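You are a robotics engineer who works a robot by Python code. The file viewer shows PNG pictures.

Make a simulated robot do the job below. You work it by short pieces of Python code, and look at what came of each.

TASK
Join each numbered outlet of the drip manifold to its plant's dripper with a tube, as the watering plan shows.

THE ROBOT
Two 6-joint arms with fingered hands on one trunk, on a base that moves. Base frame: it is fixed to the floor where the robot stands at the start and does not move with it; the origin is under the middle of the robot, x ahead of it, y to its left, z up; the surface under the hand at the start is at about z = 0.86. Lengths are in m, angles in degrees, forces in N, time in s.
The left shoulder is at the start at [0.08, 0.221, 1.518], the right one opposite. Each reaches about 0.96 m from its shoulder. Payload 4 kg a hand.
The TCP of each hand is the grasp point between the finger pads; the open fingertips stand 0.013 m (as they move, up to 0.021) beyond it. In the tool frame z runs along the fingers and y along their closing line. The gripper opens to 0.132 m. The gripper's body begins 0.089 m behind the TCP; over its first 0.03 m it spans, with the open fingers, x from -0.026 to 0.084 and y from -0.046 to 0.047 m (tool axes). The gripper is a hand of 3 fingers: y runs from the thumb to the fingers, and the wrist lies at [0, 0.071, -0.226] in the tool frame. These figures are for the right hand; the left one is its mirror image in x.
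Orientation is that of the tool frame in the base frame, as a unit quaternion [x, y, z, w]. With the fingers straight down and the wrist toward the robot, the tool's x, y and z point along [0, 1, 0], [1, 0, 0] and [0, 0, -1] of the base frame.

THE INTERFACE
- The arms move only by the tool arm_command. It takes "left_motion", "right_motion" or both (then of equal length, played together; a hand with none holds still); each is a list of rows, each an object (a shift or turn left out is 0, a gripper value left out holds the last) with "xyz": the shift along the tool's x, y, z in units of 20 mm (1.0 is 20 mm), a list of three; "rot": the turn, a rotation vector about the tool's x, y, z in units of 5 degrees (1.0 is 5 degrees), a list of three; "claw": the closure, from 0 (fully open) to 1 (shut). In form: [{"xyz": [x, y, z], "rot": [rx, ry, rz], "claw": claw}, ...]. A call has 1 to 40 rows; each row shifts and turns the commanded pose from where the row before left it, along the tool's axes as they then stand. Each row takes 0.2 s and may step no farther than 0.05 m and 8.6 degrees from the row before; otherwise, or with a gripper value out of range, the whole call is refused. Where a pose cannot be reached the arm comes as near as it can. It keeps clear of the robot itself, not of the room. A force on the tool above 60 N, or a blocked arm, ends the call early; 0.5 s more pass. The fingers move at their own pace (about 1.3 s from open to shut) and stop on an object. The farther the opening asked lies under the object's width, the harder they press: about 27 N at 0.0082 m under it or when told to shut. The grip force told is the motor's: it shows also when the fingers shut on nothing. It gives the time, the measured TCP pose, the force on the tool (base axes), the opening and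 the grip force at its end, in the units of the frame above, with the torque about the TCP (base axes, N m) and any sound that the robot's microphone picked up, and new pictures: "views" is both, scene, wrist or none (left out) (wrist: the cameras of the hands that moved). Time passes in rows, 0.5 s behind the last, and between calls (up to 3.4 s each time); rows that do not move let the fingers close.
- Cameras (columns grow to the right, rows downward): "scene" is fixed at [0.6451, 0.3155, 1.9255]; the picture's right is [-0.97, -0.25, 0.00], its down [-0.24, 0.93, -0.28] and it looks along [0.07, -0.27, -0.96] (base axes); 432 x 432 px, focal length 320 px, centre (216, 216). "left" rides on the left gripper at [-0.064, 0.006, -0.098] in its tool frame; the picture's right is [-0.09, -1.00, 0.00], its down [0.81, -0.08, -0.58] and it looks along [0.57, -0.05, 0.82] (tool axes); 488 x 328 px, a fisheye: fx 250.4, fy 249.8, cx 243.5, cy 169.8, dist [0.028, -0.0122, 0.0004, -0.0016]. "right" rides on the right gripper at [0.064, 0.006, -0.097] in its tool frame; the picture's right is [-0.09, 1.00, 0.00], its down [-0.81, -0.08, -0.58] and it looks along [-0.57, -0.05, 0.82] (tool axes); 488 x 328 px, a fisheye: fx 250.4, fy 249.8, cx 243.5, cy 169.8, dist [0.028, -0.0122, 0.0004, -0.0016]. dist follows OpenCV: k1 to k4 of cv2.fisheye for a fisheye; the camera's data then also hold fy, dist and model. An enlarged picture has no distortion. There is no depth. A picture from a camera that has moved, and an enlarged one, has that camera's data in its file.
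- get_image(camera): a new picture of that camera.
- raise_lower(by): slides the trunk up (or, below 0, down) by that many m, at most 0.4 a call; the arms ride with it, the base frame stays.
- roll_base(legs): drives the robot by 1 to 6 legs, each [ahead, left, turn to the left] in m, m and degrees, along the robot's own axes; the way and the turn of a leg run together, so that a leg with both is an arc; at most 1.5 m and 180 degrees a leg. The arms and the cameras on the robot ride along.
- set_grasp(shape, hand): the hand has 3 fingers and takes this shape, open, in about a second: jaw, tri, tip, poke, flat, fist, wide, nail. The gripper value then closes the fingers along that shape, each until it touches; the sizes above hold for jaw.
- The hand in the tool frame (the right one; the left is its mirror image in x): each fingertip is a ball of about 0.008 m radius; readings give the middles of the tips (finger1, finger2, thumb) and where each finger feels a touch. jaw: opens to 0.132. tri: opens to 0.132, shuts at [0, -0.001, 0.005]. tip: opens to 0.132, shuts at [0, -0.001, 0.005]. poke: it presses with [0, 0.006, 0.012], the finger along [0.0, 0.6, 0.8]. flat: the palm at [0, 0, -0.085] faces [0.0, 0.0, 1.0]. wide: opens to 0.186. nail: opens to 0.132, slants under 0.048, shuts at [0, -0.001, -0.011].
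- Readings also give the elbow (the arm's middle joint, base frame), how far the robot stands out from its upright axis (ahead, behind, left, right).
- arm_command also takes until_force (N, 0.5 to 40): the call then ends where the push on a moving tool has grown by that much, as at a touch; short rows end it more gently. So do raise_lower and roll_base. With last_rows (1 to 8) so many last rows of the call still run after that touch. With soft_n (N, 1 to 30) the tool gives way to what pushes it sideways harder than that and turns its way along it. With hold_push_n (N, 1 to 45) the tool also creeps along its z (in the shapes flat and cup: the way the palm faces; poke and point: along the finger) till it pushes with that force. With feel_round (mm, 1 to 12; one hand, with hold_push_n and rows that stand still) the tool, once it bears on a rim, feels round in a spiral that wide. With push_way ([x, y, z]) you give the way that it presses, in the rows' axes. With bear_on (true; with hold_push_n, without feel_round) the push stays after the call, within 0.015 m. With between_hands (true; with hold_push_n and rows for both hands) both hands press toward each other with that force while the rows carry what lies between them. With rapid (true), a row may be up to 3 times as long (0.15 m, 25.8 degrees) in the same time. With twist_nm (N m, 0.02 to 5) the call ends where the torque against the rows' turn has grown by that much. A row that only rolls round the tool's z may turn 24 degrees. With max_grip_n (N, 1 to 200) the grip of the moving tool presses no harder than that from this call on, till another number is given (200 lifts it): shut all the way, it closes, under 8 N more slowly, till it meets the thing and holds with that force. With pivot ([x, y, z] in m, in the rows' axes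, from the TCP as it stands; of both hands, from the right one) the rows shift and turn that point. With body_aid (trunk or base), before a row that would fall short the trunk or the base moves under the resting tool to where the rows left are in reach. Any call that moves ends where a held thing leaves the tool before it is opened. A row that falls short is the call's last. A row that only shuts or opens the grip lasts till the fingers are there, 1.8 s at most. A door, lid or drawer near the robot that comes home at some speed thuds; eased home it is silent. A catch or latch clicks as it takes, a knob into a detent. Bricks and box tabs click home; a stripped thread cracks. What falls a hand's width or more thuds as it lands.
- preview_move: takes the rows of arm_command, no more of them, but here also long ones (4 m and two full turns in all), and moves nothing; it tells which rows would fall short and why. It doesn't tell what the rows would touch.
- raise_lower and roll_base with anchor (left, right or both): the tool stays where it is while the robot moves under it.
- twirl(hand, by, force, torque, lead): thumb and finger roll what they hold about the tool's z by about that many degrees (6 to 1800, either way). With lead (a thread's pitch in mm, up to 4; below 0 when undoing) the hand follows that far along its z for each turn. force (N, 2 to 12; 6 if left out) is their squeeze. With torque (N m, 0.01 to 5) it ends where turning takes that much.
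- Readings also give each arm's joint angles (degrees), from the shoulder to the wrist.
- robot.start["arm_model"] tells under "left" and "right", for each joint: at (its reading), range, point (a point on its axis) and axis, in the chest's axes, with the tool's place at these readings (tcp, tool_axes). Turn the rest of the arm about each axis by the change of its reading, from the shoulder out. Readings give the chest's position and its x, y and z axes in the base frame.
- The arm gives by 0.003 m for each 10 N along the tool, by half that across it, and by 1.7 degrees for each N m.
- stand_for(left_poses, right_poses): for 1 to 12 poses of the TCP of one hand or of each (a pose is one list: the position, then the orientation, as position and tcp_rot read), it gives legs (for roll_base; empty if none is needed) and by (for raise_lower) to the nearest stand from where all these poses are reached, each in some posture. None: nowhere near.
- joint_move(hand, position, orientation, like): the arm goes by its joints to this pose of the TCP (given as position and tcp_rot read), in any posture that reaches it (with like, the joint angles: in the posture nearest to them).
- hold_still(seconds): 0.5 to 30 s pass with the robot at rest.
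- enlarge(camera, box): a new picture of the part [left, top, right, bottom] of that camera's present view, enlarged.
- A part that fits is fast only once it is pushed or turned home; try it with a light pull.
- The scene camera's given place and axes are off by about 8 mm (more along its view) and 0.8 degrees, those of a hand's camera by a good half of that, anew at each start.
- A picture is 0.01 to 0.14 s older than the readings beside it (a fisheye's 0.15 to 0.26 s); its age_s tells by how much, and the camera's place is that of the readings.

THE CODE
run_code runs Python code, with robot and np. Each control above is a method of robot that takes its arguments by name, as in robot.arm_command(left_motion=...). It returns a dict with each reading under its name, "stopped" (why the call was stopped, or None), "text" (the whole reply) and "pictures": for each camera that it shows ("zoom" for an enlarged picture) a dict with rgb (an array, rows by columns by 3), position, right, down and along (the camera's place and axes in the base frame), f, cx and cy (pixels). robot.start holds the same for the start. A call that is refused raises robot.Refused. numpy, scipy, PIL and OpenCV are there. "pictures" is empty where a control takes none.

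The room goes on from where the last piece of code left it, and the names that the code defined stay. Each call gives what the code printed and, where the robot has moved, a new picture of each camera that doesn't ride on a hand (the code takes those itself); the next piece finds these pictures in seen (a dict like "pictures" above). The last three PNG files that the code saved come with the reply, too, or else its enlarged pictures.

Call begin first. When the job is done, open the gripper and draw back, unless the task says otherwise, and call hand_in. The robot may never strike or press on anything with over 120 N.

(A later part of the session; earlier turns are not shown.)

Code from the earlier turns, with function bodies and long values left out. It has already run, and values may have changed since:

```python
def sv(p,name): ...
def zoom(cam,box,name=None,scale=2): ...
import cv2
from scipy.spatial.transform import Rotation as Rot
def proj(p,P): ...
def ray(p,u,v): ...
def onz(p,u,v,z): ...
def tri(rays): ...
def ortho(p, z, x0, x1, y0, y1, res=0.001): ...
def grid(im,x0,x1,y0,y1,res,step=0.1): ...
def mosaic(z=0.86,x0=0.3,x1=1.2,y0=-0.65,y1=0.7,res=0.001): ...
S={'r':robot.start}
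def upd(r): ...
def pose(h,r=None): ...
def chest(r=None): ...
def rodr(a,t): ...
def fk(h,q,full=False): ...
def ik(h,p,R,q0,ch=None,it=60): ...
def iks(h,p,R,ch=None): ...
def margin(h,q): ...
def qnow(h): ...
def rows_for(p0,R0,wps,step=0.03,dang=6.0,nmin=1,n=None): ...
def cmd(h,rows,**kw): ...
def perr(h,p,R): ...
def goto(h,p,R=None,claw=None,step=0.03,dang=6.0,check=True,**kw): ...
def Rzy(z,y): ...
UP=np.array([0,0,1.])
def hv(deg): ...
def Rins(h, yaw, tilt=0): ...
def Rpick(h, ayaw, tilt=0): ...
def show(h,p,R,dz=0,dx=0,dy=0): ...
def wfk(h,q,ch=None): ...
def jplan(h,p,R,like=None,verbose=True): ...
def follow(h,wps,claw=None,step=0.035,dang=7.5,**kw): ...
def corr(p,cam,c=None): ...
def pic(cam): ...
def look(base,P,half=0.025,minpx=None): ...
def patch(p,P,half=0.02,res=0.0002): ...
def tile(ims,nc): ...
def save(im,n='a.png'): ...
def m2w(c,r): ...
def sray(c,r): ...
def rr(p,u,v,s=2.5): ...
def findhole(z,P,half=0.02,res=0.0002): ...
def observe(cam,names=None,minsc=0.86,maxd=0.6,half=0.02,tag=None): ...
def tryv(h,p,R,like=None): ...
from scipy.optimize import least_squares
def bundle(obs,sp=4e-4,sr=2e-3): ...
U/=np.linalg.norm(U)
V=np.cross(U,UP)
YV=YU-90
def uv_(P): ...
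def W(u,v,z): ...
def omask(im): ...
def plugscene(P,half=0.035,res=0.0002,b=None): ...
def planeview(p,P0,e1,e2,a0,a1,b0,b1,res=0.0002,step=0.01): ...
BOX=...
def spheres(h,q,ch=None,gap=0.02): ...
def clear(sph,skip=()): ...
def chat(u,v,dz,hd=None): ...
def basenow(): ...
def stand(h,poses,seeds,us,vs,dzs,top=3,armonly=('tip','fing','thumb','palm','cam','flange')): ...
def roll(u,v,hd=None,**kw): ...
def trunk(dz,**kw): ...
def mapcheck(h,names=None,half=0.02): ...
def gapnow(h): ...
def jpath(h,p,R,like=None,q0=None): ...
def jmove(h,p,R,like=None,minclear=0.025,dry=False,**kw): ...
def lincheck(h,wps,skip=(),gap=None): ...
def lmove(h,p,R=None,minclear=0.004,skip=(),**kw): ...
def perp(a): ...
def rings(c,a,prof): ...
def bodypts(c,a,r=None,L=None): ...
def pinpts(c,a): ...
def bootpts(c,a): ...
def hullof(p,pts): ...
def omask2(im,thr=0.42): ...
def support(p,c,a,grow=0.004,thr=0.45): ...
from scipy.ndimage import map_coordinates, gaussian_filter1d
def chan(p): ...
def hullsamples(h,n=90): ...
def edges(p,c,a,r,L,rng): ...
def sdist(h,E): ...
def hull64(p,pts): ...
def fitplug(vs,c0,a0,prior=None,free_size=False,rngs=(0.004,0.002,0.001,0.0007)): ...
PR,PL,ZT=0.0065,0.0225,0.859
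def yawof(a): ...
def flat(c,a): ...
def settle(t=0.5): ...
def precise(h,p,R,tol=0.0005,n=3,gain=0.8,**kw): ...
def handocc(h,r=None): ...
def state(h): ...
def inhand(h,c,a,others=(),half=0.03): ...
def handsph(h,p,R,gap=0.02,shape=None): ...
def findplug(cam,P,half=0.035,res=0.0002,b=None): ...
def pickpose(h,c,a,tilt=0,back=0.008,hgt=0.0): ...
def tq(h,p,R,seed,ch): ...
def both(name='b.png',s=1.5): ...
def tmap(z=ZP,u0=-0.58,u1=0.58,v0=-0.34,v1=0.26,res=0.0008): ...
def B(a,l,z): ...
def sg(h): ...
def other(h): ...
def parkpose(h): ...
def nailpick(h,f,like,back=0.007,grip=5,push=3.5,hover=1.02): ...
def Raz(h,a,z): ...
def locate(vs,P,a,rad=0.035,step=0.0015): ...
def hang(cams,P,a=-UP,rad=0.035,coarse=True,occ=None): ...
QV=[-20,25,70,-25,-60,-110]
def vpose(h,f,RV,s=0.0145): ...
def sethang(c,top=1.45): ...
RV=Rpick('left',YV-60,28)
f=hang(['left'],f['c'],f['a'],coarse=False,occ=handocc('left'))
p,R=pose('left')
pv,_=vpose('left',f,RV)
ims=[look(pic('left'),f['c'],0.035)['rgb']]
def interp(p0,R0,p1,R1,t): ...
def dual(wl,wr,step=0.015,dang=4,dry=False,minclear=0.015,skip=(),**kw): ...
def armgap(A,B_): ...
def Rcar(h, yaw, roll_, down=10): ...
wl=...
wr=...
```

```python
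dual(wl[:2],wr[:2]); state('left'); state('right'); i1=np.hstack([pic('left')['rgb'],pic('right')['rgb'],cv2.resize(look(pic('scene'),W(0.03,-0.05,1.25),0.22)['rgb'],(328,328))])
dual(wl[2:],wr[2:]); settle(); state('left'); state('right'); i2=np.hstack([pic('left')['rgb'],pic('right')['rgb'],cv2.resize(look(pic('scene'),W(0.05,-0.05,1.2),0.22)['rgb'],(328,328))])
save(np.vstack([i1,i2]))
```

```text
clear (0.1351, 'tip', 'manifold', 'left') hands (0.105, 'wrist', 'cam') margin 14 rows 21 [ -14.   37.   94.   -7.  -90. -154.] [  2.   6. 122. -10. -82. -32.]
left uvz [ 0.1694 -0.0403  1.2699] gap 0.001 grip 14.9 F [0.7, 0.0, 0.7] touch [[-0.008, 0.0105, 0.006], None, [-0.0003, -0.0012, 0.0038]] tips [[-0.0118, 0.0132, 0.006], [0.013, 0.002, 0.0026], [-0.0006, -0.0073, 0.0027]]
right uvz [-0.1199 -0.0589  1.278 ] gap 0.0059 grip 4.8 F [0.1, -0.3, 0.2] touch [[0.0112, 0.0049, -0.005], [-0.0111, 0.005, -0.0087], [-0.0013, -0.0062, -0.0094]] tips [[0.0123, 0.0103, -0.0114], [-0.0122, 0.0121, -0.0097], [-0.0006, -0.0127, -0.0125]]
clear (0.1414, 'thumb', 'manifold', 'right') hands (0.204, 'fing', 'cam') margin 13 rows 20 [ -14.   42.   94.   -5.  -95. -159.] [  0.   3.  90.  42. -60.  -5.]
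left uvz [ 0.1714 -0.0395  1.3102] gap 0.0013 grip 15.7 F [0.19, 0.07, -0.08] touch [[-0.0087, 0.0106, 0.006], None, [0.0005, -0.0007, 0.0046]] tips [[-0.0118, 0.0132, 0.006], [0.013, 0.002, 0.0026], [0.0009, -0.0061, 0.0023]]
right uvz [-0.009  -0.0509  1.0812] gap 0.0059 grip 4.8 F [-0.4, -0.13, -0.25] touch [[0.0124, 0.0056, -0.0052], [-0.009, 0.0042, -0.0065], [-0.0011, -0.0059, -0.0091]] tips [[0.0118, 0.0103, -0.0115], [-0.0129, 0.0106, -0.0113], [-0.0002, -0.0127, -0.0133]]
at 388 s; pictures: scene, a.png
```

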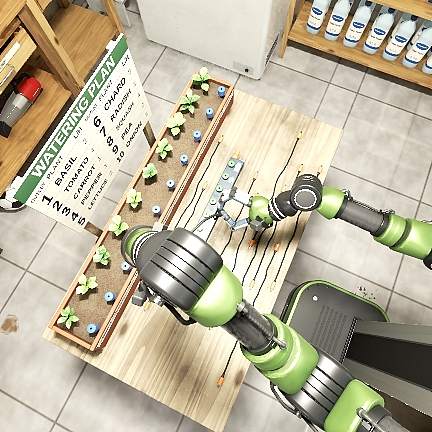

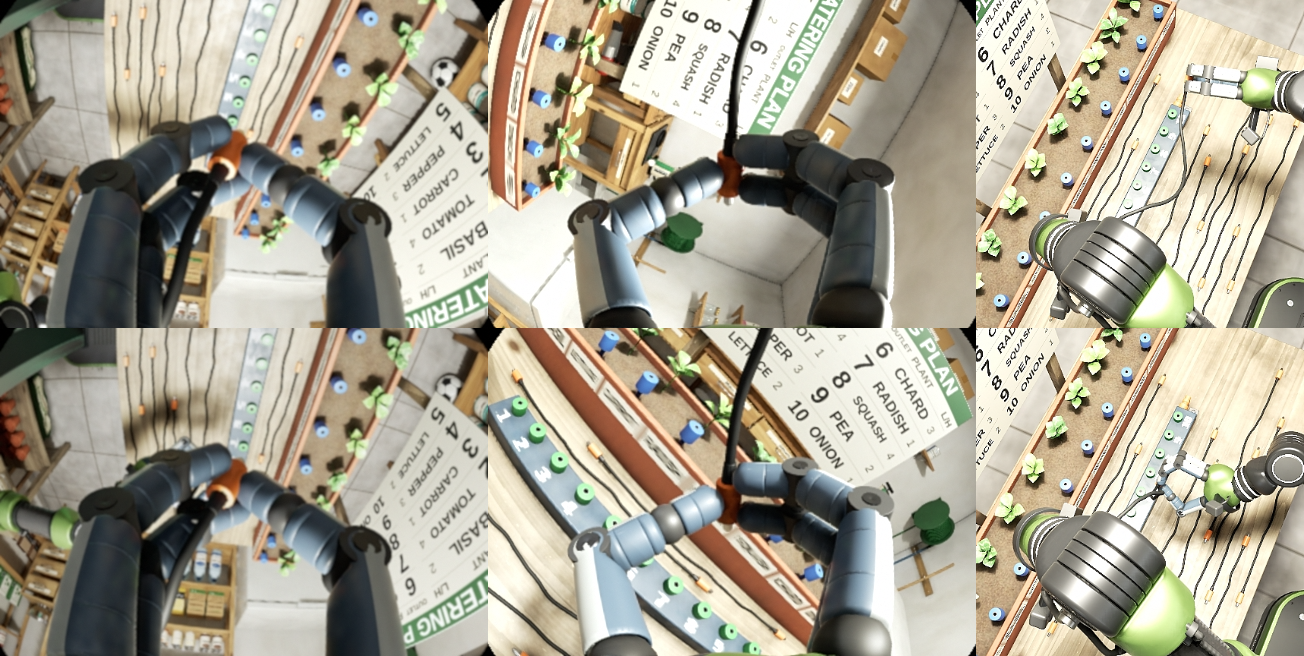

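```python
lmove('right',W(0.02,-0.05,1.06),Rcar('right',15,155),step=0.012,dang=4)
cmd('right',[{'claw':0.72},{},{}],max_grip_n=200); settle(1.0); state('right'); i0=pic('right')['rgb']
p,R=pose('right'); lmove('right',p-R[:,2]*0.08-U*0.04,step=0.015)
upd(robot.set_grasp(shape='jaw',hand='right')); cmd('right',[{'claw':0.6}])
lmove('right',W(-0.09,-0.14,1.10),Rins('right',YV+40,0))
settle(1.0); state('left'); both(); save(i0)
```

```text
right uvz [ 0.0194 -0.0495  1.0609] gap 0.0372 grip 0.0 F [-0.52, -0.11, 0.06] touch None tips [[0.0119, 0.0264, -0.0106], [-0.0119, 0.0272, -0.0096], [0.0, -0.0278, -0.0125]]
left uvz [ 0.1702 -0.0405  1.3102] gap 0.0016 grip 15.6 F [0.12, 0.1, -0.21] touch [[-0.0079, 0.0095, 0.0057], None, [0.0002, -0.0012, 0.0043]] tips [[-0.0118, 0.0132, 0.006], [0.013, 0.002, 0.0026], [0.0009, -0.0061, 0.0023]]
at 401 s; pictures: scene, b.png, a.png
```

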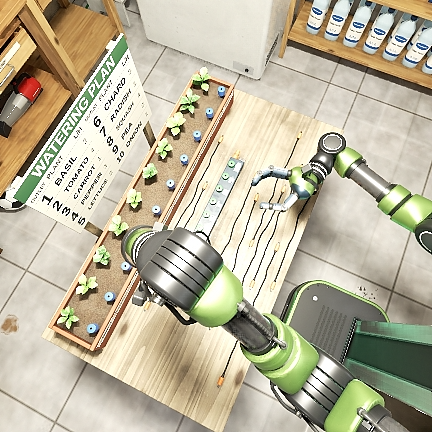

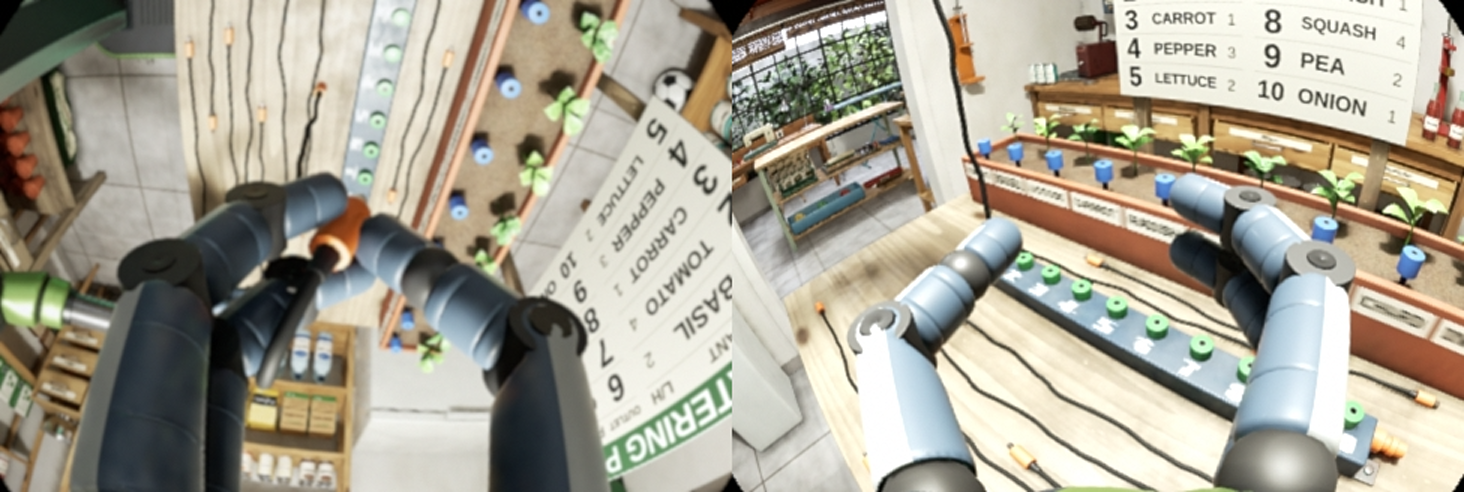

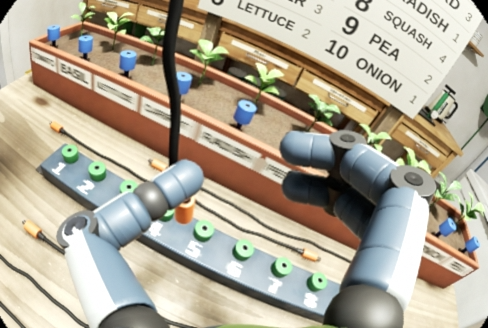

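```python
pl=pic('left'); pr=pic('right')
X,res_=tri([ray(pl,320/1.5,88/1.5),ray(pr,(992-732)/1.5,238/1.5)]); print(uv_(X),res_)
sethang(X,1.3)
RV=Rpick('right',YV+75,25)
jmove('right',X-hv(YV+75)*0.08+UP*0.005,RV,like=QV,claw=0.7,minclear=0.01); settle()
del BOX['hang']
f=hang(['right','left'],X,rad=0.03); save(tile(f['ims'],2)); both()
```

```text
[ 0.0983 -0.0788  1.0032] [0.001220520038556839, 0.001220520038556536]
right [  26    7   72   87 -106  -11] -> [  -7   11   86    4  -51 -150] clear (0.0314, 'tip', 'hang', 0.66) uvz range [-0.09 -0.14  1.01] [ 0.05 -0.1   1.1 ]
hang [ 0.0923 -0.0796  0.9867] axis [ 0.217  0.001 -0.976] [(59, 0.33), (49, 0.16)] 69
at 409 s; pictures: scene, a.png, b.png
```

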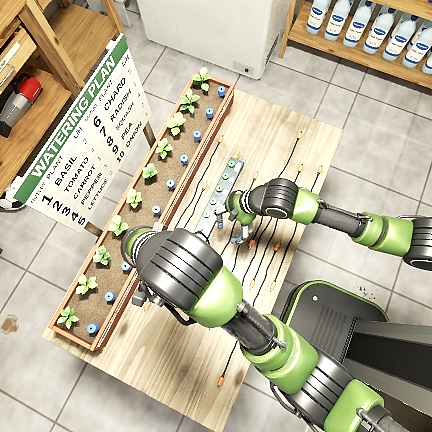

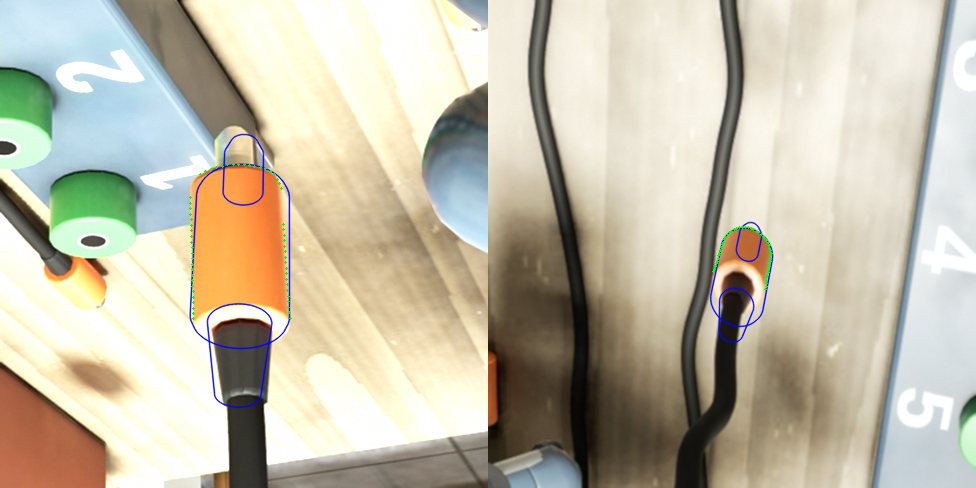

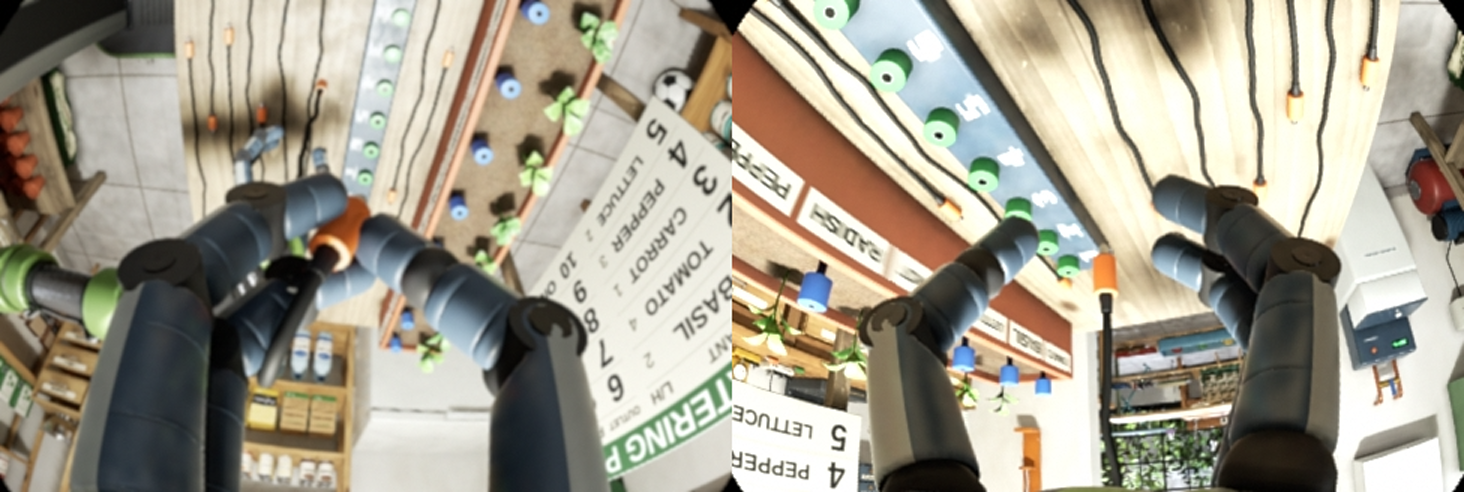

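```python
def fitplug(vs,c0,a0,prior=None,free_size=False,rngs=(0.004,0.002,0.001,0.0007),slack=0.7):
    c0=np.array(c0,float); a0=np.array(a0,float); a0/=np.linalg.norm(a0); e1,e2=perp(a0); x=np.zeros(5+2*(len(vs)-1))
    def un(x):
        a=a0+0.05*(x[3]*e1+x[4]*e2); return c0+x[:3]*1e-3,a/np.linalg.norm(a)
    def sh(x,i): return 0 if i==0 else (x[3+2*i]*vs[i]['right']+x[4+2*i]*vs[i]['down'])*1e-3
    for rng in rngs:
        c,a=un(x); ed=[edges(p,c+sh(x,i),a,PR,PL,rng) for i,p in enumerate(vs)]; scl=rng/0.0007*1.2
        def res(x):
            c,a=un(x); pts=bodypts(c,a); out=[]
            for i,(p,(E,k)) in enumerate(zip(vs,ed)):
                if len(E)==0: continue
                d=sdist(hull64(p,pts+sh(x,i)),E)*k/0.00012
                out.append(np.sign(d)*scl*np.sqrt(np.log1p((d/scl)**2))*0.5)
            out.append(x[5:]/slack); out.append(x[:3]/20); out.append(x[3:5]/8)
            if prior: out.append(np.atleast_1d(prior(c,a)))
            return np.concatenate(out)
        s=least_squares(res,x+1e-3,jac='3-point',max_nfev=30); x=s.x
    c,a=un(x); ims=[];rms=[]
    for i,(p,(E,k)) in enumerate(zip(vs,ed)):
        im=p['rgb'].astype(np.uint8).copy(); cc=c+sh(x,i)
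        for pts in (bodypts(cc,a),pinpts(cc,a),bootpts(cc,a)): cv2.polylines(im,[np.round(hullof(p,pts)*8).astype(np.int32)],True,(0,0,255),1,cv2.LINE_AA,3)
        for e_ in E: cv2.circle(im,(int(round(e_[0])),int(round(e_[1]))),1,(0,255,0),-1)
        ims.append(cv2.resize(im,(488,488))); rms.append((len(E),round(float(np.median(np.abs(sdist(hull64(p,bodypts(cc,a)),E)))*k*1e3),2) if len(E) else None))
    return dict(c=c,a=a,ims=ims,cost=s.cost,rms=rms,shift=x[5:])
def vert(c,a): return a[:2]/0.02
def hang(cams,P,a=-UP,rad=0.035,coarse=True,occ=None):
    bs=[pic(c) for c in cams]; s=0
    if coarse:
        vs=[look(b,P,rad+0.025) for b in bs]; vs=[v for v in vs if v is not None]; P,s=locate(vs,P,-UP,rad)
    vs=[look(b,P,0.028) for b in bs]; vs=[v for v in vs if v is not None]
    for v in vs: v['occ']=occ or []
    f=fitplug(vs,P,-UP,prior=vert,rngs=(0.003,0.002,0.001,0.0007)); print('hang',uv_(f['c']),'axis',np.round([f['a']@U,f['a']@V,f['a'][2]],3),f['rms'],np.round(f['shift'],1),round(s))
    return f
f=hang(['right','left'],f['c'],rad=0.012); ims=f['ims']
pv,_=vpose('right',f,RV)
goto('right',pv-hv(YV+75)*0.06,RV)
print(precise('right',pv,RV,step=0.012,tol=0.0008))
f=hang(['right'],f['c'],coarse=False,occ=handocc('right')); ims+=f['ims']
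p,R=pose('right'); print(R.T@(f['c']-p)*1000,R.T@f['a'])
save(tile(ims,3))
```

```text
hang [ 0.0942 -0.0786  0.9858] axis [-0.002 -0.008 -1.   ] [(68, 0.1), (56, 0.08)] [-1.   0.4] 73
[-0.4133 -0.5947 -2.7542]
hang [ 0.0972 -0.0773  0.9835] axis [-0.002 -0.012 -1.   ] [(77, 0.04)] [] 0
[-2.4816  2.4591  8.6795] [0.4218 0.0097 0.9066]
at 416 s; pictures: scene, a.png
```

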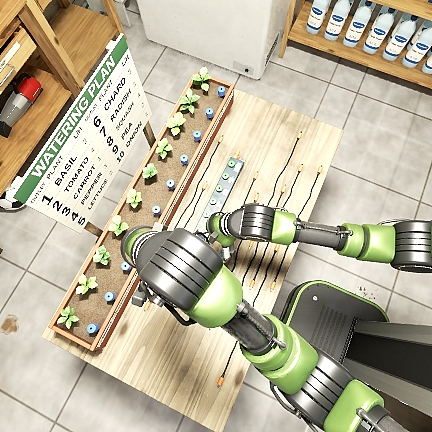

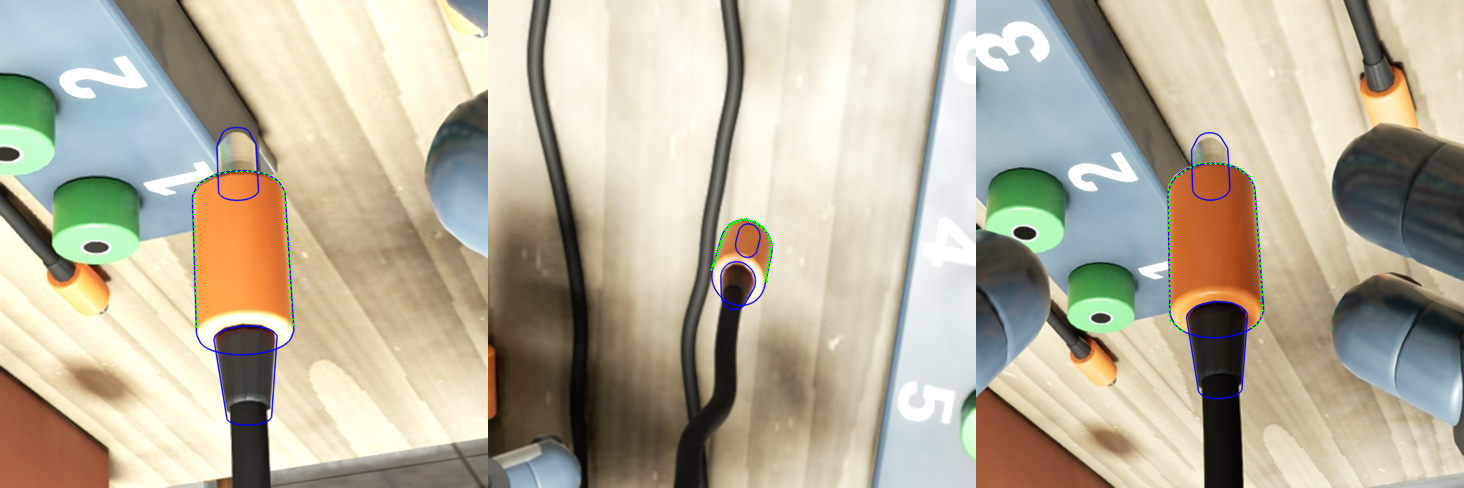

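```python
PL=0.0222
print(S['r']['chest position'])
def vpose(h,f,RV,s=0.0145,y=0.008):
    c=f['c']+f['a']*(PL/2-s)
    return c-RV@np.array([0,y,0.0045]),RV
f=hang(['right'],f['c'],coarse=False,occ=handocc('right'))
pv,_=vpose('right',f,RV); print(precise('right',pv,RV,tol=0.0009,n=4))
ims=[]
cmd('right',[{'claw':c} for c in (0.74,0.78,0.82,0.85,0.88)],max_grip_n=200); settle(); state('right'); ims.append(look(pic('right'),f['c'],0.035)['rgb'])
for c in (0.93,0.96,0.985):
    cmd('right',[{'claw':c},{}]); settle(1.0); state('right'); ims.append(look(pic('right'),f['c'],0.035)['rgb'])
save(tile(ims,2))
```

```text
[0.0939, 0.2974, 1.5681]
hang [ 0.0966 -0.0775  0.984 ] axis [-0.008 -0.012 -1.   ] [(78, 0.05)] [] 0
[0.0388 0.4646 0.529 ]
right uvz [ 0.0932 -0.0702  0.9921] gap 0.0158 grip 0.1 F [0.11, 0.21, -0.13] touch None tips [[0.0116, 0.0157, 0.0058], [-0.0119, 0.0161, 0.0053], [0.0004, -0.0174, 0.0048]]
right uvz [ 0.0932 -0.0702  0.9921] gap 0.0092 grip 1.5 F [0.2, -0.16, -0.06] touch [[0.007, 0.0057, 0.0058], None, [-0.0003, -0.004, 0.0041]] tips [[0.0115, 0.0121, 0.005], [-0.0123, 0.0109, 0.005], [0.0005, -0.0132, 0.0034]]
right uvz [ 0.0933 -0.0702  0.9921] gap 0.005 grip 0.9 F [0.11, -0.18, 0.14] touch [[0.006, 0.0065, 0.0056], [-0.0049, 0.0079, 0.0031], [0.0016, -0.003, 0.005]] tips [[0.0121, 0.0111, 0.0045], [-0.012, 0.0091, 0.0056], [0.0001, -0.0112, 0.0041]]
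right uvz [ 0.0933 -0.0702  0.9921] gap 0.0056 grip 18.9 F [-0.05, 0.09, 0.01] touch [[0.0064, 0.009, 0.0048], [-0.0063, 0.004, -0.0019], [0.0002, 0.0004, 0.0024]] tips [[0.0121, 0.0111, 0.0045], [-0.0122, 0.0014, 0.0012], [-0.0003, -0.0063, 0.0005]]
at 428 s; pictures: scene, a.png
```

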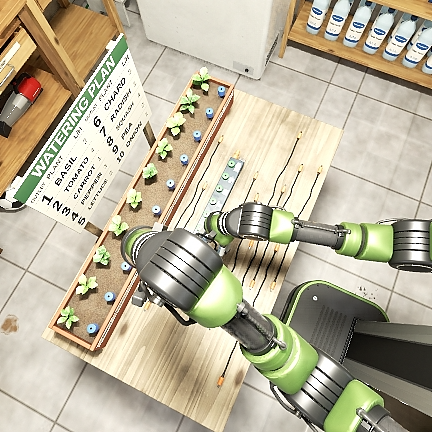

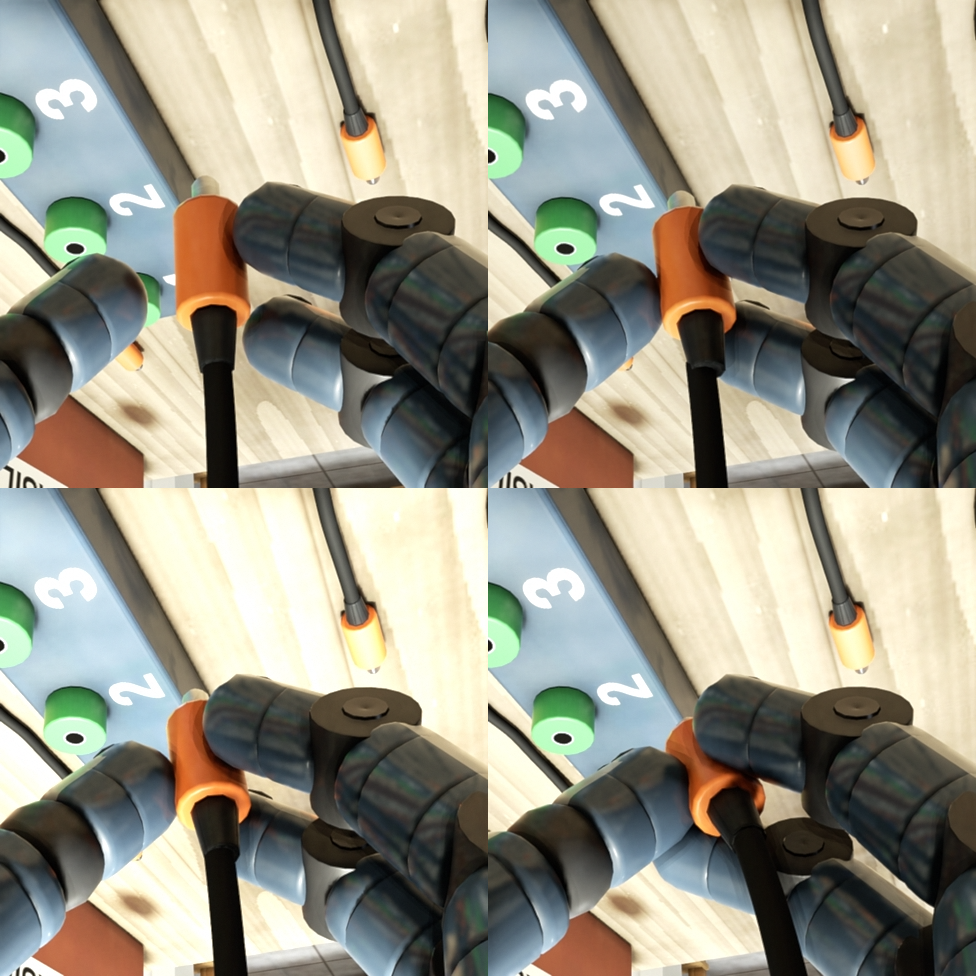

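```python
cmd('right',[{'claw':0.7},{},{}]); settle(1.0)
p,R=pose('right'); lmove('right',p-hv(YV+75)*0.09,step=0.015)
sethang(f['c'],1.3)
RA=Rins('right',YV+35,15)
def apose(h,f,R,s=0.019):
    c=f['c']+f['a']*(PL/2-s)
    return c-R@np.array([0,0.0,0.0045]),R
pa,_=apose('right',f,RA)
jmove('right',pa-hv(YV+35)*0.06,RA,like=[-5,5,85,75,-65,15],minclear=0.01); settle()
del BOX['hang']
f=hang(['right','left'],f['c'],rad=0.02); ims=f['ims']
pa,_=apose('right',f,RA); print(precise('right',pa,RA,step=0.012,tol=0.0009))
f2=hang(['right','left'],f['c'],coarse=False,occ=handocc('right')); ims+=f2['ims']
p,R=pose('right'); print(R.T@(f2['c']-p)*1000,R.T@f2['a'])
save(tile(ims,2))
```

```text
right [  -5   11   84    7  -49 -153] -> [  2   4  68  83 -76  -7] clear (-0.0078, 'tip', 'hang', 0.62) uvz range [ 0.02 -0.13  0.99] [ 0.1  -0.1   1.04]
Traceback (most recent call last):
  File "code56", line 10, in <module>
    jmove('right',pa-hv(YV+35)*0.06,RA,like=[-5,5,85,75,-65,15],minclear=0.01); settle()
    ~~~~~^^^^^^^^^^^^^^^^^^^^^^^^^^^^^^^^^^^^^^^^^^^^^^^^^^^^^^^^^^^^^^^^^^^^^
  File "code21", line 23, in jmove
    if cl[0]<minclear: raise Exception('too close')
                       ^^^^^^^^^^^^^^^^^^^^^^^^^^^^
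Exception: too close
at 433 s; pictures: scene
```

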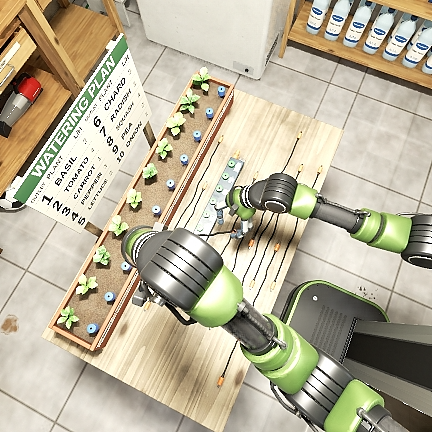

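```python
lmove('right',pose('right')[0]-U*0.06+UP*0.02)
jmove('right',pa-hv(YV+35)*0.07-U*0.06+UP*0.02,RA,like=[-5,5,85,75,-65,15],minclear=0.01)
lmove('right',pa-hv(YV+35)*0.06); settle()
del BOX['hang']
f=hang(['right','left'],f['c'],rad=0.02); ims=f['ims']
pa,_=apose('right',f,RA); print(precise('right',pa,RA,step=0.012,tol=0.0009))
f2=hang(['right','left'],f['c'],coarse=False,occ=handocc('right')); ims+=f2['ims']
p,R=pose('right'); print(R.T@(f2['c']-p)*1000,R.T@f2['a'])
save(tile(ims,2))
```

```text
right [   3   11   88   13  -54 -162] -> [ 13   2  73  79 -86  -4] clear (0.037, 'tip', 'hang', 0.4) uvz range [-0.04 -0.14  1.01] [ 0.03 -0.1   1.07]
hang [ 0.1049 -0.067   0.9757] axis [ 0.022  0.001 -1.   ] [(71, 0.09), (55, 0.12)] [-0.6  1.1] 68
[ 0.427   0.1574 -0.4611]
hang [ 0.1045 -0.0661  0.9743] axis [ 0.024  0.007 -1.   ] [(68, 0.06), (57, 0.11)] [-1.1  0.9] 0
[-8.4738  0.6613  6.8306] [-0.96   -0.0169  0.2795]
at 451 s; pictures: scene, a.png
```

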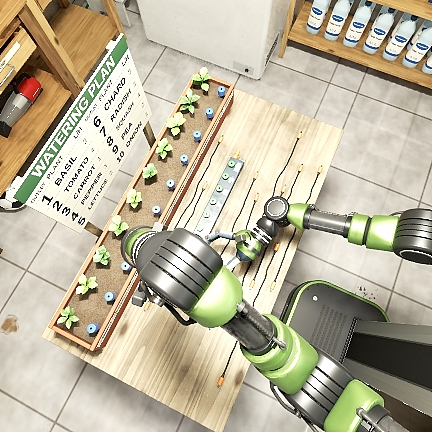

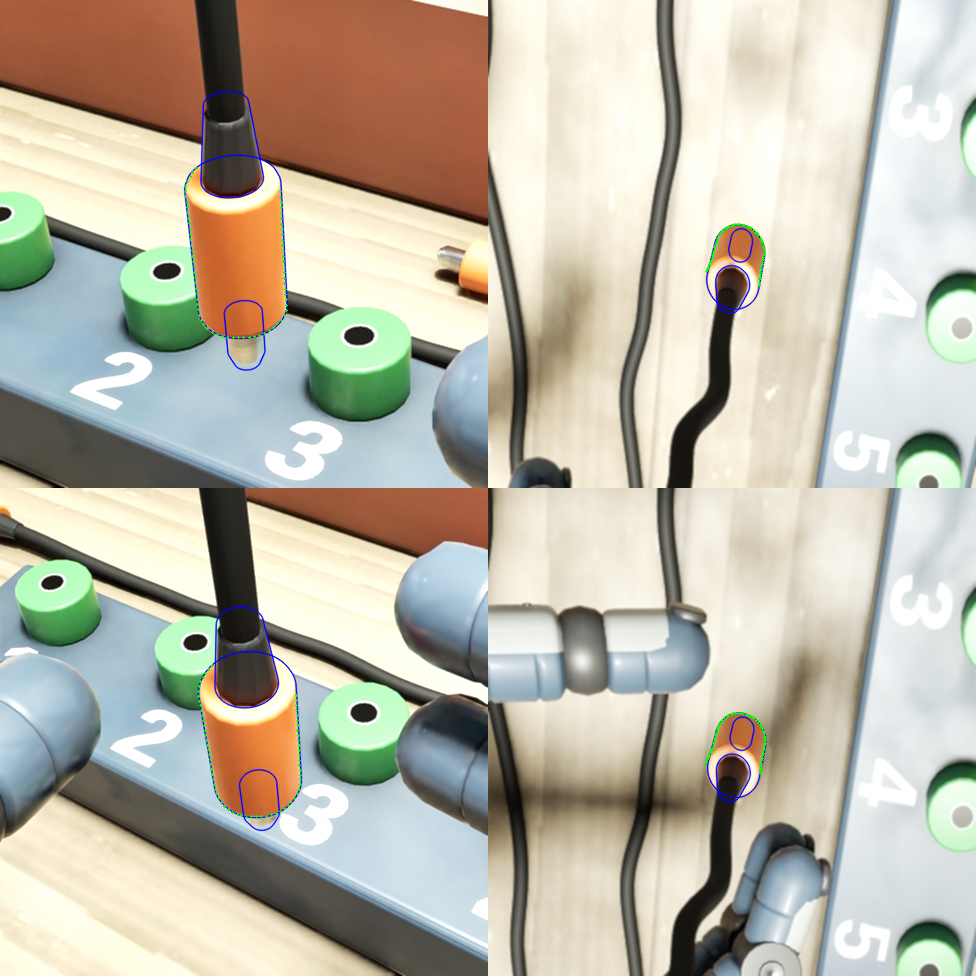

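```python
state('left')
ims=[]
cmd('right',[{'claw':c} for c in (0.74,0.78,0.82,0.85,0.88)],max_grip_n=5)
for N in (5,10,16,24):
    cmd('right',[{'claw':1.0},{}],max_grip_n=N); settle(1.5); state('right'); ims.append(look(pic('right'),f['c'],0.03)['rgb'])
save(tile(ims,2))
g=inhand('right',f2['c'],f2['a'],['left']); save(tile(g['ims'],2),'b.png')
```

```text
left uvz [ 0.1703 -0.0402  1.3097] gap 0.0013 grip 15.4 F [-0.03, -0.23, -0.17] touch [[-0.0074, 0.0096, 0.0066], None, [-0.0002, -0.0004, 0.0031]] tips [[-0.0124, 0.0131, 0.007], [0.0124, 0.0012, 0.0022], [0.0009, -0.0061, 0.0023]]
right uvz [ 0.1025 -0.0702  0.9844] gap 0.0058 grip 5.0 F [-0.15, -0.2, 0.21] touch [[0.0104, 0.0046, 0.0029], [-0.0107, 0.0064, 0.0079], [-0.0001, -0.0056, 0.0049]] tips [[0.0116, 0.0108, 0.0051], [-0.0122, 0.0119, 0.0063], [0.0001, -0.0133, 0.0043]]
right uvz [ 0.1025 -0.0702  0.9844] gap 0.0058 grip 9.8 F [-0.05, -0.12, 0.21] touch [[0.0105, 0.0048, 0.0019], [-0.0109, 0.0062, 0.0069], [0.0006, -0.0051, 0.0053]] tips [[0.0119, 0.0103, 0.0045], [-0.0122, 0.0119, 0.0063], [0.0001, -0.0117, 0.004]]
right uvz [ 0.1025 -0.0702  0.9844] gap 0.0064 grip 15.8 F [0.2, 0.32, 0.23] touch [[0.01, 0.0051, 0.002], [-0.0109, 0.0065, 0.0082], [-0.0001, -0.0048, 0.0042]] tips [[0.0119, 0.0103, 0.0045], [-0.0122, 0.0119, 0.0063], [-0.0004, -0.0108, 0.0044]]
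right uvz [ 0.1025 -0.0701  0.9844] gap 0.0065 grip 24.3 F [0.3, 0.13, 0.53] touch [[0.011, 0.0045, 0.0013], [-0.0114, 0.0068, 0.0062], [0.0, -0.0042, 0.0042]] tips [[0.0123, 0.0102, 0.0042], [-0.0122, 0.0119, 0.0063], [0.0002, -0.0114, 0.0033]]
plug in tool: c [-8.6861  3.0112  4.5008] a [-0.8111 -0.2859  0.5102] [(34, 0.11), (21, 0.01)]
at 463 s; pictures: scene, a.png, b.png
```

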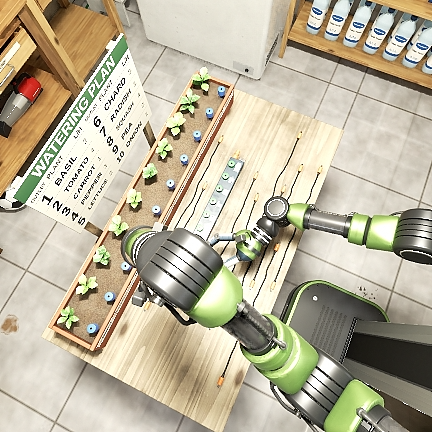

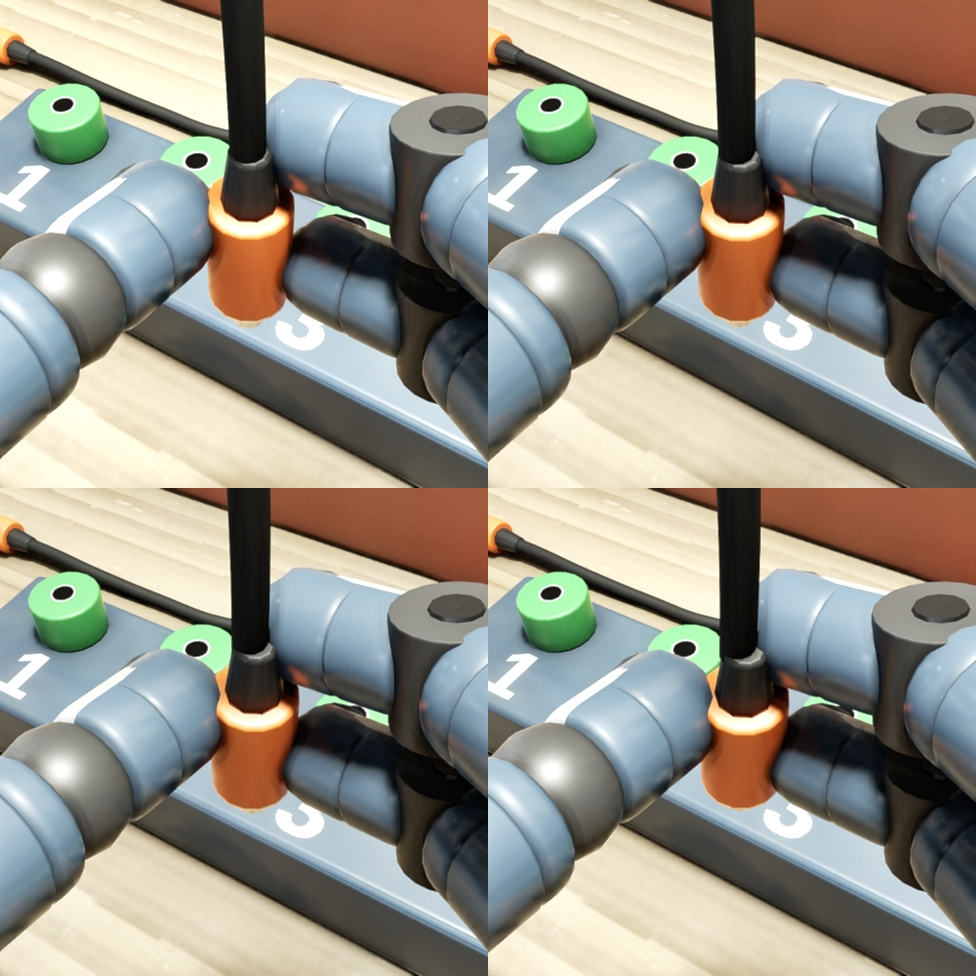

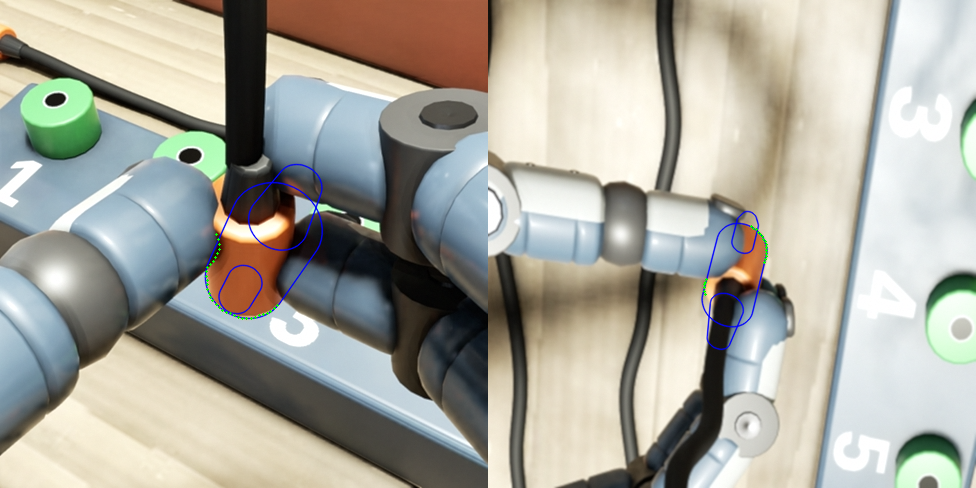

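```python
cmd('right',[{'claw':1.0},{}],max_grip_n=12)
def bootpts(c,a): return rings(c,a,[(-PL/2,0.0042),(-PL/2-0.0095,0.0029)])
def occhulls(p):
    out=[]
    for cc,rr_ in p.get('occ',[]):
        d=cc-p['position']; d/=np.linalg.norm(d); out.append(hullof(p,rings(cc,d,[(0,rr_)])))
    return out
def bootedges(p,c,a,rng):
    if 'lum' not in p: p['lum']=cv2.GaussianBlur(p['rgb'].astype(np.float32),(0,0),1.0)[...,0]
    k=((c-p['position'])@p['along'])/p['f']; P,N=hullsamples(hullof(p,bootpts(c,a)),50)
    t=np.arange(-rng-0.0006,rng+0.0006,0.00005); Q=P[:,None]+N[:,None]*(t/k)[None,:,None]
    v=map_coordinates(p['lum'],[Q[...,1],Q[...,0]],order=1,mode='nearest'); w=10
    g=(v[:,2*w:]-v[:,:-2*w]); g1=gaussian_filter1d(v,3,axis=1,order=1)[:,w:-w]
    ok=(v[:,:-2*w]<85)&(g>55); sc_=np.where(ok,g1,0); j=sc_.argmax(1); good=(sc_.max(1)>2.0)&(j>0)&(j<sc_.shape[1]-1)
    E=Q[np.arange(len(P)),j+w]
    top=hullof(p,rings(c,a,[(-PL/2-0.008,0.0038),(-PL/2-0.03,0.0045)]))
    for o in [top]+occhulls(p): good&=np.array([cv2.pointPolygonTest(o,(float(e[0]),float(e[1])),True)<0 for e in P])
    if (p['position']-c)@a>0: good&=np.array([cv2.pointPolygonTest(hullof(p,bodypts(c,a)),(float(e[0]),float(e[1])),True)<-3 for e in P])
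    return E[good]
def fitplug(vs,c0,a0,prior=None,free_size=False,rngs=(0.004,0.002,0.001,0.0007),slack=0.7):
    c0=np.array(c0,float); a0=np.array(a0,float); a0/=np.linalg.norm(a0); e1,e2=perp(a0); x=np.zeros(5+2*(len(vs)-1))
    def un(x):
        a=a0+0.05*(x[3]*e1+x[4]*e2); return c0+x[:3]*1e-3,a/np.linalg.norm(a)
    def sh(x,i): return 0 if i==0 else (x[3+2*i]*vs[i]['right']+x[4+2*i]*vs[i]['down'])*1e-3
    for rng in rngs:
        c,a=un(x); ed=[edges(p,c+sh(x,i),a,PR,PL,rng)+(bootedges(p,c+sh(x,i),a,min(rng,0.002)),) for i,p in enumerate(vs)]; scl=rng/0.0007*1.2
        def res(x):
            c,a=un(x); pts=bodypts(c,a); bp=bootpts(c,a); out=[]
            for i,(p,(E,k,Eb)) in enumerate(zip(vs,ed)):
                for EE,pp in ((E,pts),(Eb,bp)):
                    if len(EE)==0: continue
                    d=sdist(hull64(p,pp+sh(x,i)),EE)*k/0.00012
                    out.append(np.sign(d)*scl*np.sqrt(np.log1p((d/scl)**2))*0.5)
            out.append(x[5:]/slack); out.append(x[:3]/20); out.append(x[3:5]/8)
            if prior: out.append(np.atleast_1d(prior(c,a))*max(1,scl/2.4))
            return np.concatenate(out)
        s=least_squares(res,x+1e-3,jac='3-point',max_nfev=30); x=s.x
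    c,a=un(x); ims=[];rms=[]
    for i,(p,(E,k,Eb)) in enumerate(zip(vs,ed)):
        im=p['rgb'].astype(np.uint8).copy(); cc=c+sh(x,i)
        for pts in (bodypts(cc,a),pinpts(cc,a),bootpts(cc,a),rings(cc,a,[(-PL/2+0.0003,PR-0.0003)])): cv2.polylines(im,[np.round(hullof(p,pts)*8).astype(np.int32)],True,(0,0,255),1,cv2.LINE_AA,3)
        for e_ in list(E)+list(Eb): cv2.circle(im,(int(round(e_[0])),int(round(e_[1]))),1,(0,255,0),-1)
        ims.append(cv2.resize(im,(488,488))); rms.append((len(E),len(Eb),round(float(np.median(np.abs(sdist(hull64(p,bodypts(cc,a)),E)))*k*1e3),2) if len(E) else None))
    return dict(c=c,a=a,ims=ims,cost=s.cost,rms=rms,shift=x[5:])
def handocc(h,r=None,rad=0.0095):
    r=r or S['r']; p,R=pose(h,r); out=[]
    for t,d in zip(r[h+'_fingertips'],([0,0.85,-0.52],[0,0.85,-0.52],[0,-0.58,-0.81])):
        out+=[(p+R@(np.array(t)+s*np.array(d)),rad) for s in (0,0.008,0.016)]
    return out
HELD={}
def inhand(h,others=(),ct=None,at=None,half=0.026,sig=(0.0015,0.08),rngs=(0.0025,0.0015,0.001,0.0007)):
    p,R=pose(h); ct=HELD[h][0] if ct is None else np.array(ct); at=HELD[h][1] if at is None else np.array(at); at=at/np.linalg.norm(at)
    c=p+R@ct; a=R@at; vs=[look(pic(k),c,half) for k in (h,)+tuple(others)]; vs=[v for v in vs if v is not None]
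    for v in vs: v['occ']=handocc(h)
    f=fitplug(vs,c,a,prior=lambda cc,aa: np.r_[(cc-c)/sig[0],(aa-a)/sig[1]],rngs=rngs); f['ct']=R.T@(f['c']-p); f['at']=R.T@f['a']
    print(h,'plug in tool: c',np.round(f['ct']*1000,1),'a',np.round(f['at'],3),'alpha %.1f'%np.degrees(np.arctan2(-sg(h)*f['at'][0],f['at'][2])),f['rms'],np.round(f['shift'],1)); return f
settle(1.0); state('right')
g=inhand('right',[],[-0.008,0.0,0.008],[-0.87,-0.05,0.48],sig=(0.002,0.12)); ims=g['ims']
settle(8.0); state('right')
g=inhand('right',[],g['ct'],g['at']); ims+=g['ims']
save(cv2.resize(tile(ims,2),None,fx=1.5,fy=1.5))
```

```text
right uvz [ 0.1024 -0.0702  0.9844] gap 0.0065 grip 11.7 F [-0.04, 0.07, 0.49] touch [[0.0096, 0.0054, 0.0004], [-0.0103, 0.0069, 0.0067], [0.0001, -0.0056, 0.0038]] tips [[0.0119, 0.0108, 0.0046], [-0.0122, 0.0119, 0.0063], [0.0001, -0.0111, 0.0041]]
right plug in tool: c [-8.9  1.   7.7] a [-0.933 -0.099  0.345] alpha 69.7 [(27, 18, 0.05)] []
right uvz [ 0.1024 -0.0702  0.9844] gap 0.0065 grip 12.0 F [0.06, -0.02, 0.21] touch [[0.01, 0.0052, 0.0011], [-0.011, 0.0064, 0.0067], [-0.0001, -0.0049, 0.0039]] tips [[0.0119, 0.0108, 0.0046], [-0.0122, 0.0119, 0.0063], [0.0001, -0.0111, 0.0041]]
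right plug in tool: c [-9.   1.   7.8] a [-0.934 -0.098  0.343] alpha 69.8 [(27, 18, 0.04)] []
at 473 s; pictures: scene, a.png
```

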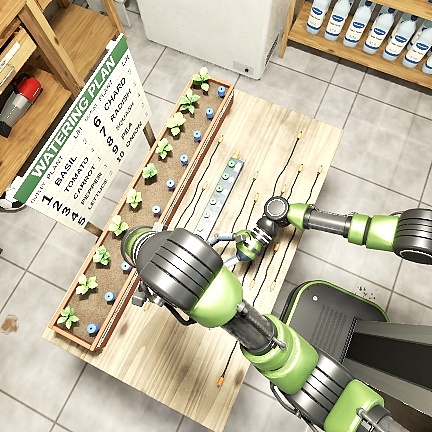

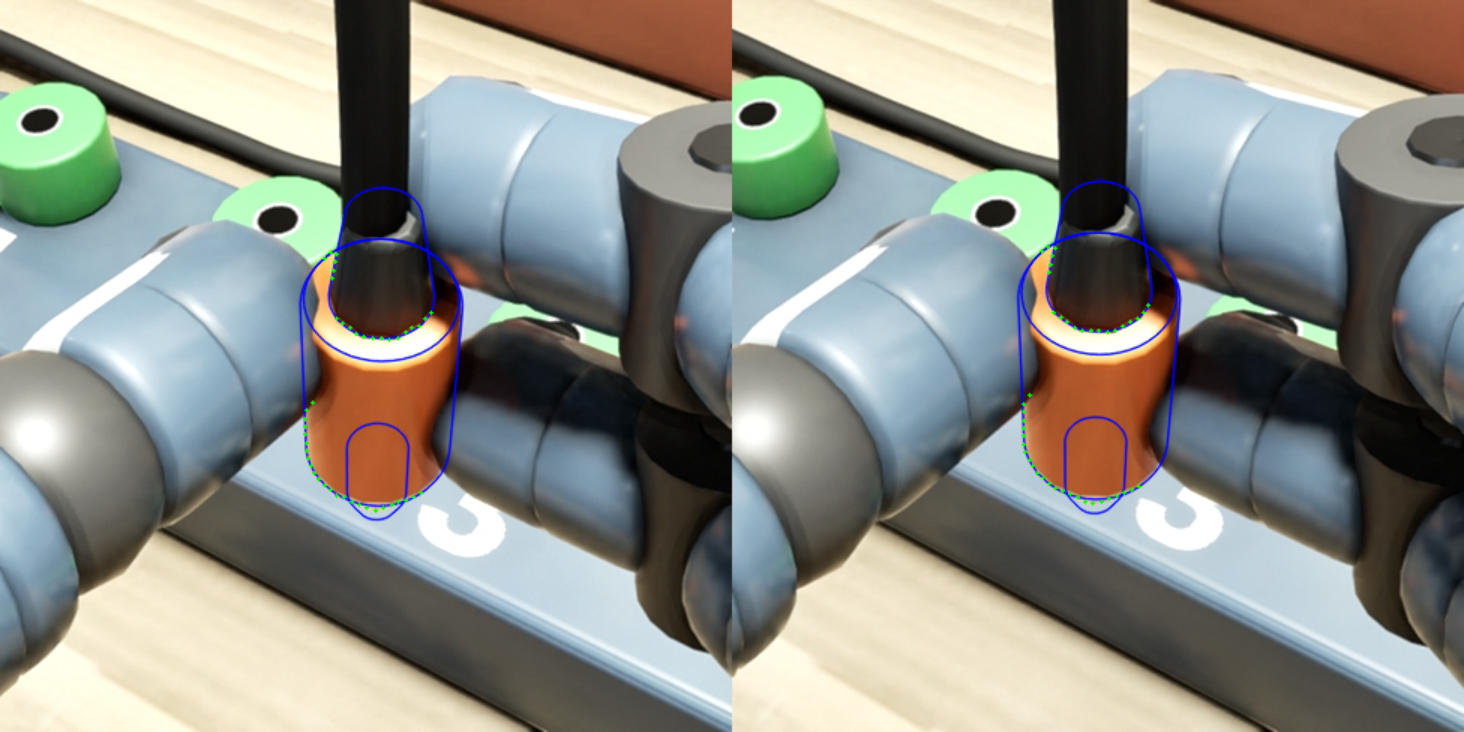

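```python
HELD['right']=(g['ct'],g['at'])
wl=[(W(0.21,-0.04,1.26),Rpick('left',YV-80,15)),(W(0.21,-0.04,1.15),Rpick('left',YV-75,20)),(W(0.11,-0.05,1.03),Rpick('left',YV-75,25))]
wr=[(W(-0.05,-0.08,1.10),Rins('right',YV+35,20)),(W(-0.07,-0.06,1.25),Rins('right',YV+40,22)),(W(0.01,-0.06,1.34),Rins('right',YV+40,25))]
dual(wl,wr); settle(); state('left'); state('right'); both()
```

```text
clear (0.0674, 'tip', 'manifold', 'right') hands (0.123, 'wrist', 'thumb') margin 9 rows 35 [ -17.   22.   74.   -5.  -50. -137.] [   8.   25.  106.   76. -103.   55.]
left uvz [ 0.1112 -0.0491  1.0303] gap 0.0012 grip 15.3 F [0.26, -0.1, 0.26] touch [[-0.0066, 0.0104, 0.0065], None, [0.0009, 0.0, 0.0026]] tips [[-0.0124, 0.0131, 0.007], [0.0124, 0.0012, 0.0022], [0.0009, -0.0061, 0.0023]]
right uvz [ 0.0089 -0.0593  1.3389] gap 0.0066 grip 11.7 F [0.12, 0.19, -0.21] touch [[0.0104, 0.0045, 0.0011], [-0.0101, 0.0074, 0.0065], [0.0001, -0.0048, 0.0031]] tips [[0.0123, 0.0102, 0.0042], [-0.0122, 0.0119, 0.0063], [-0.0007, -0.0112, 0.0027]]
at 482 s; pictures: scene, b.png
```

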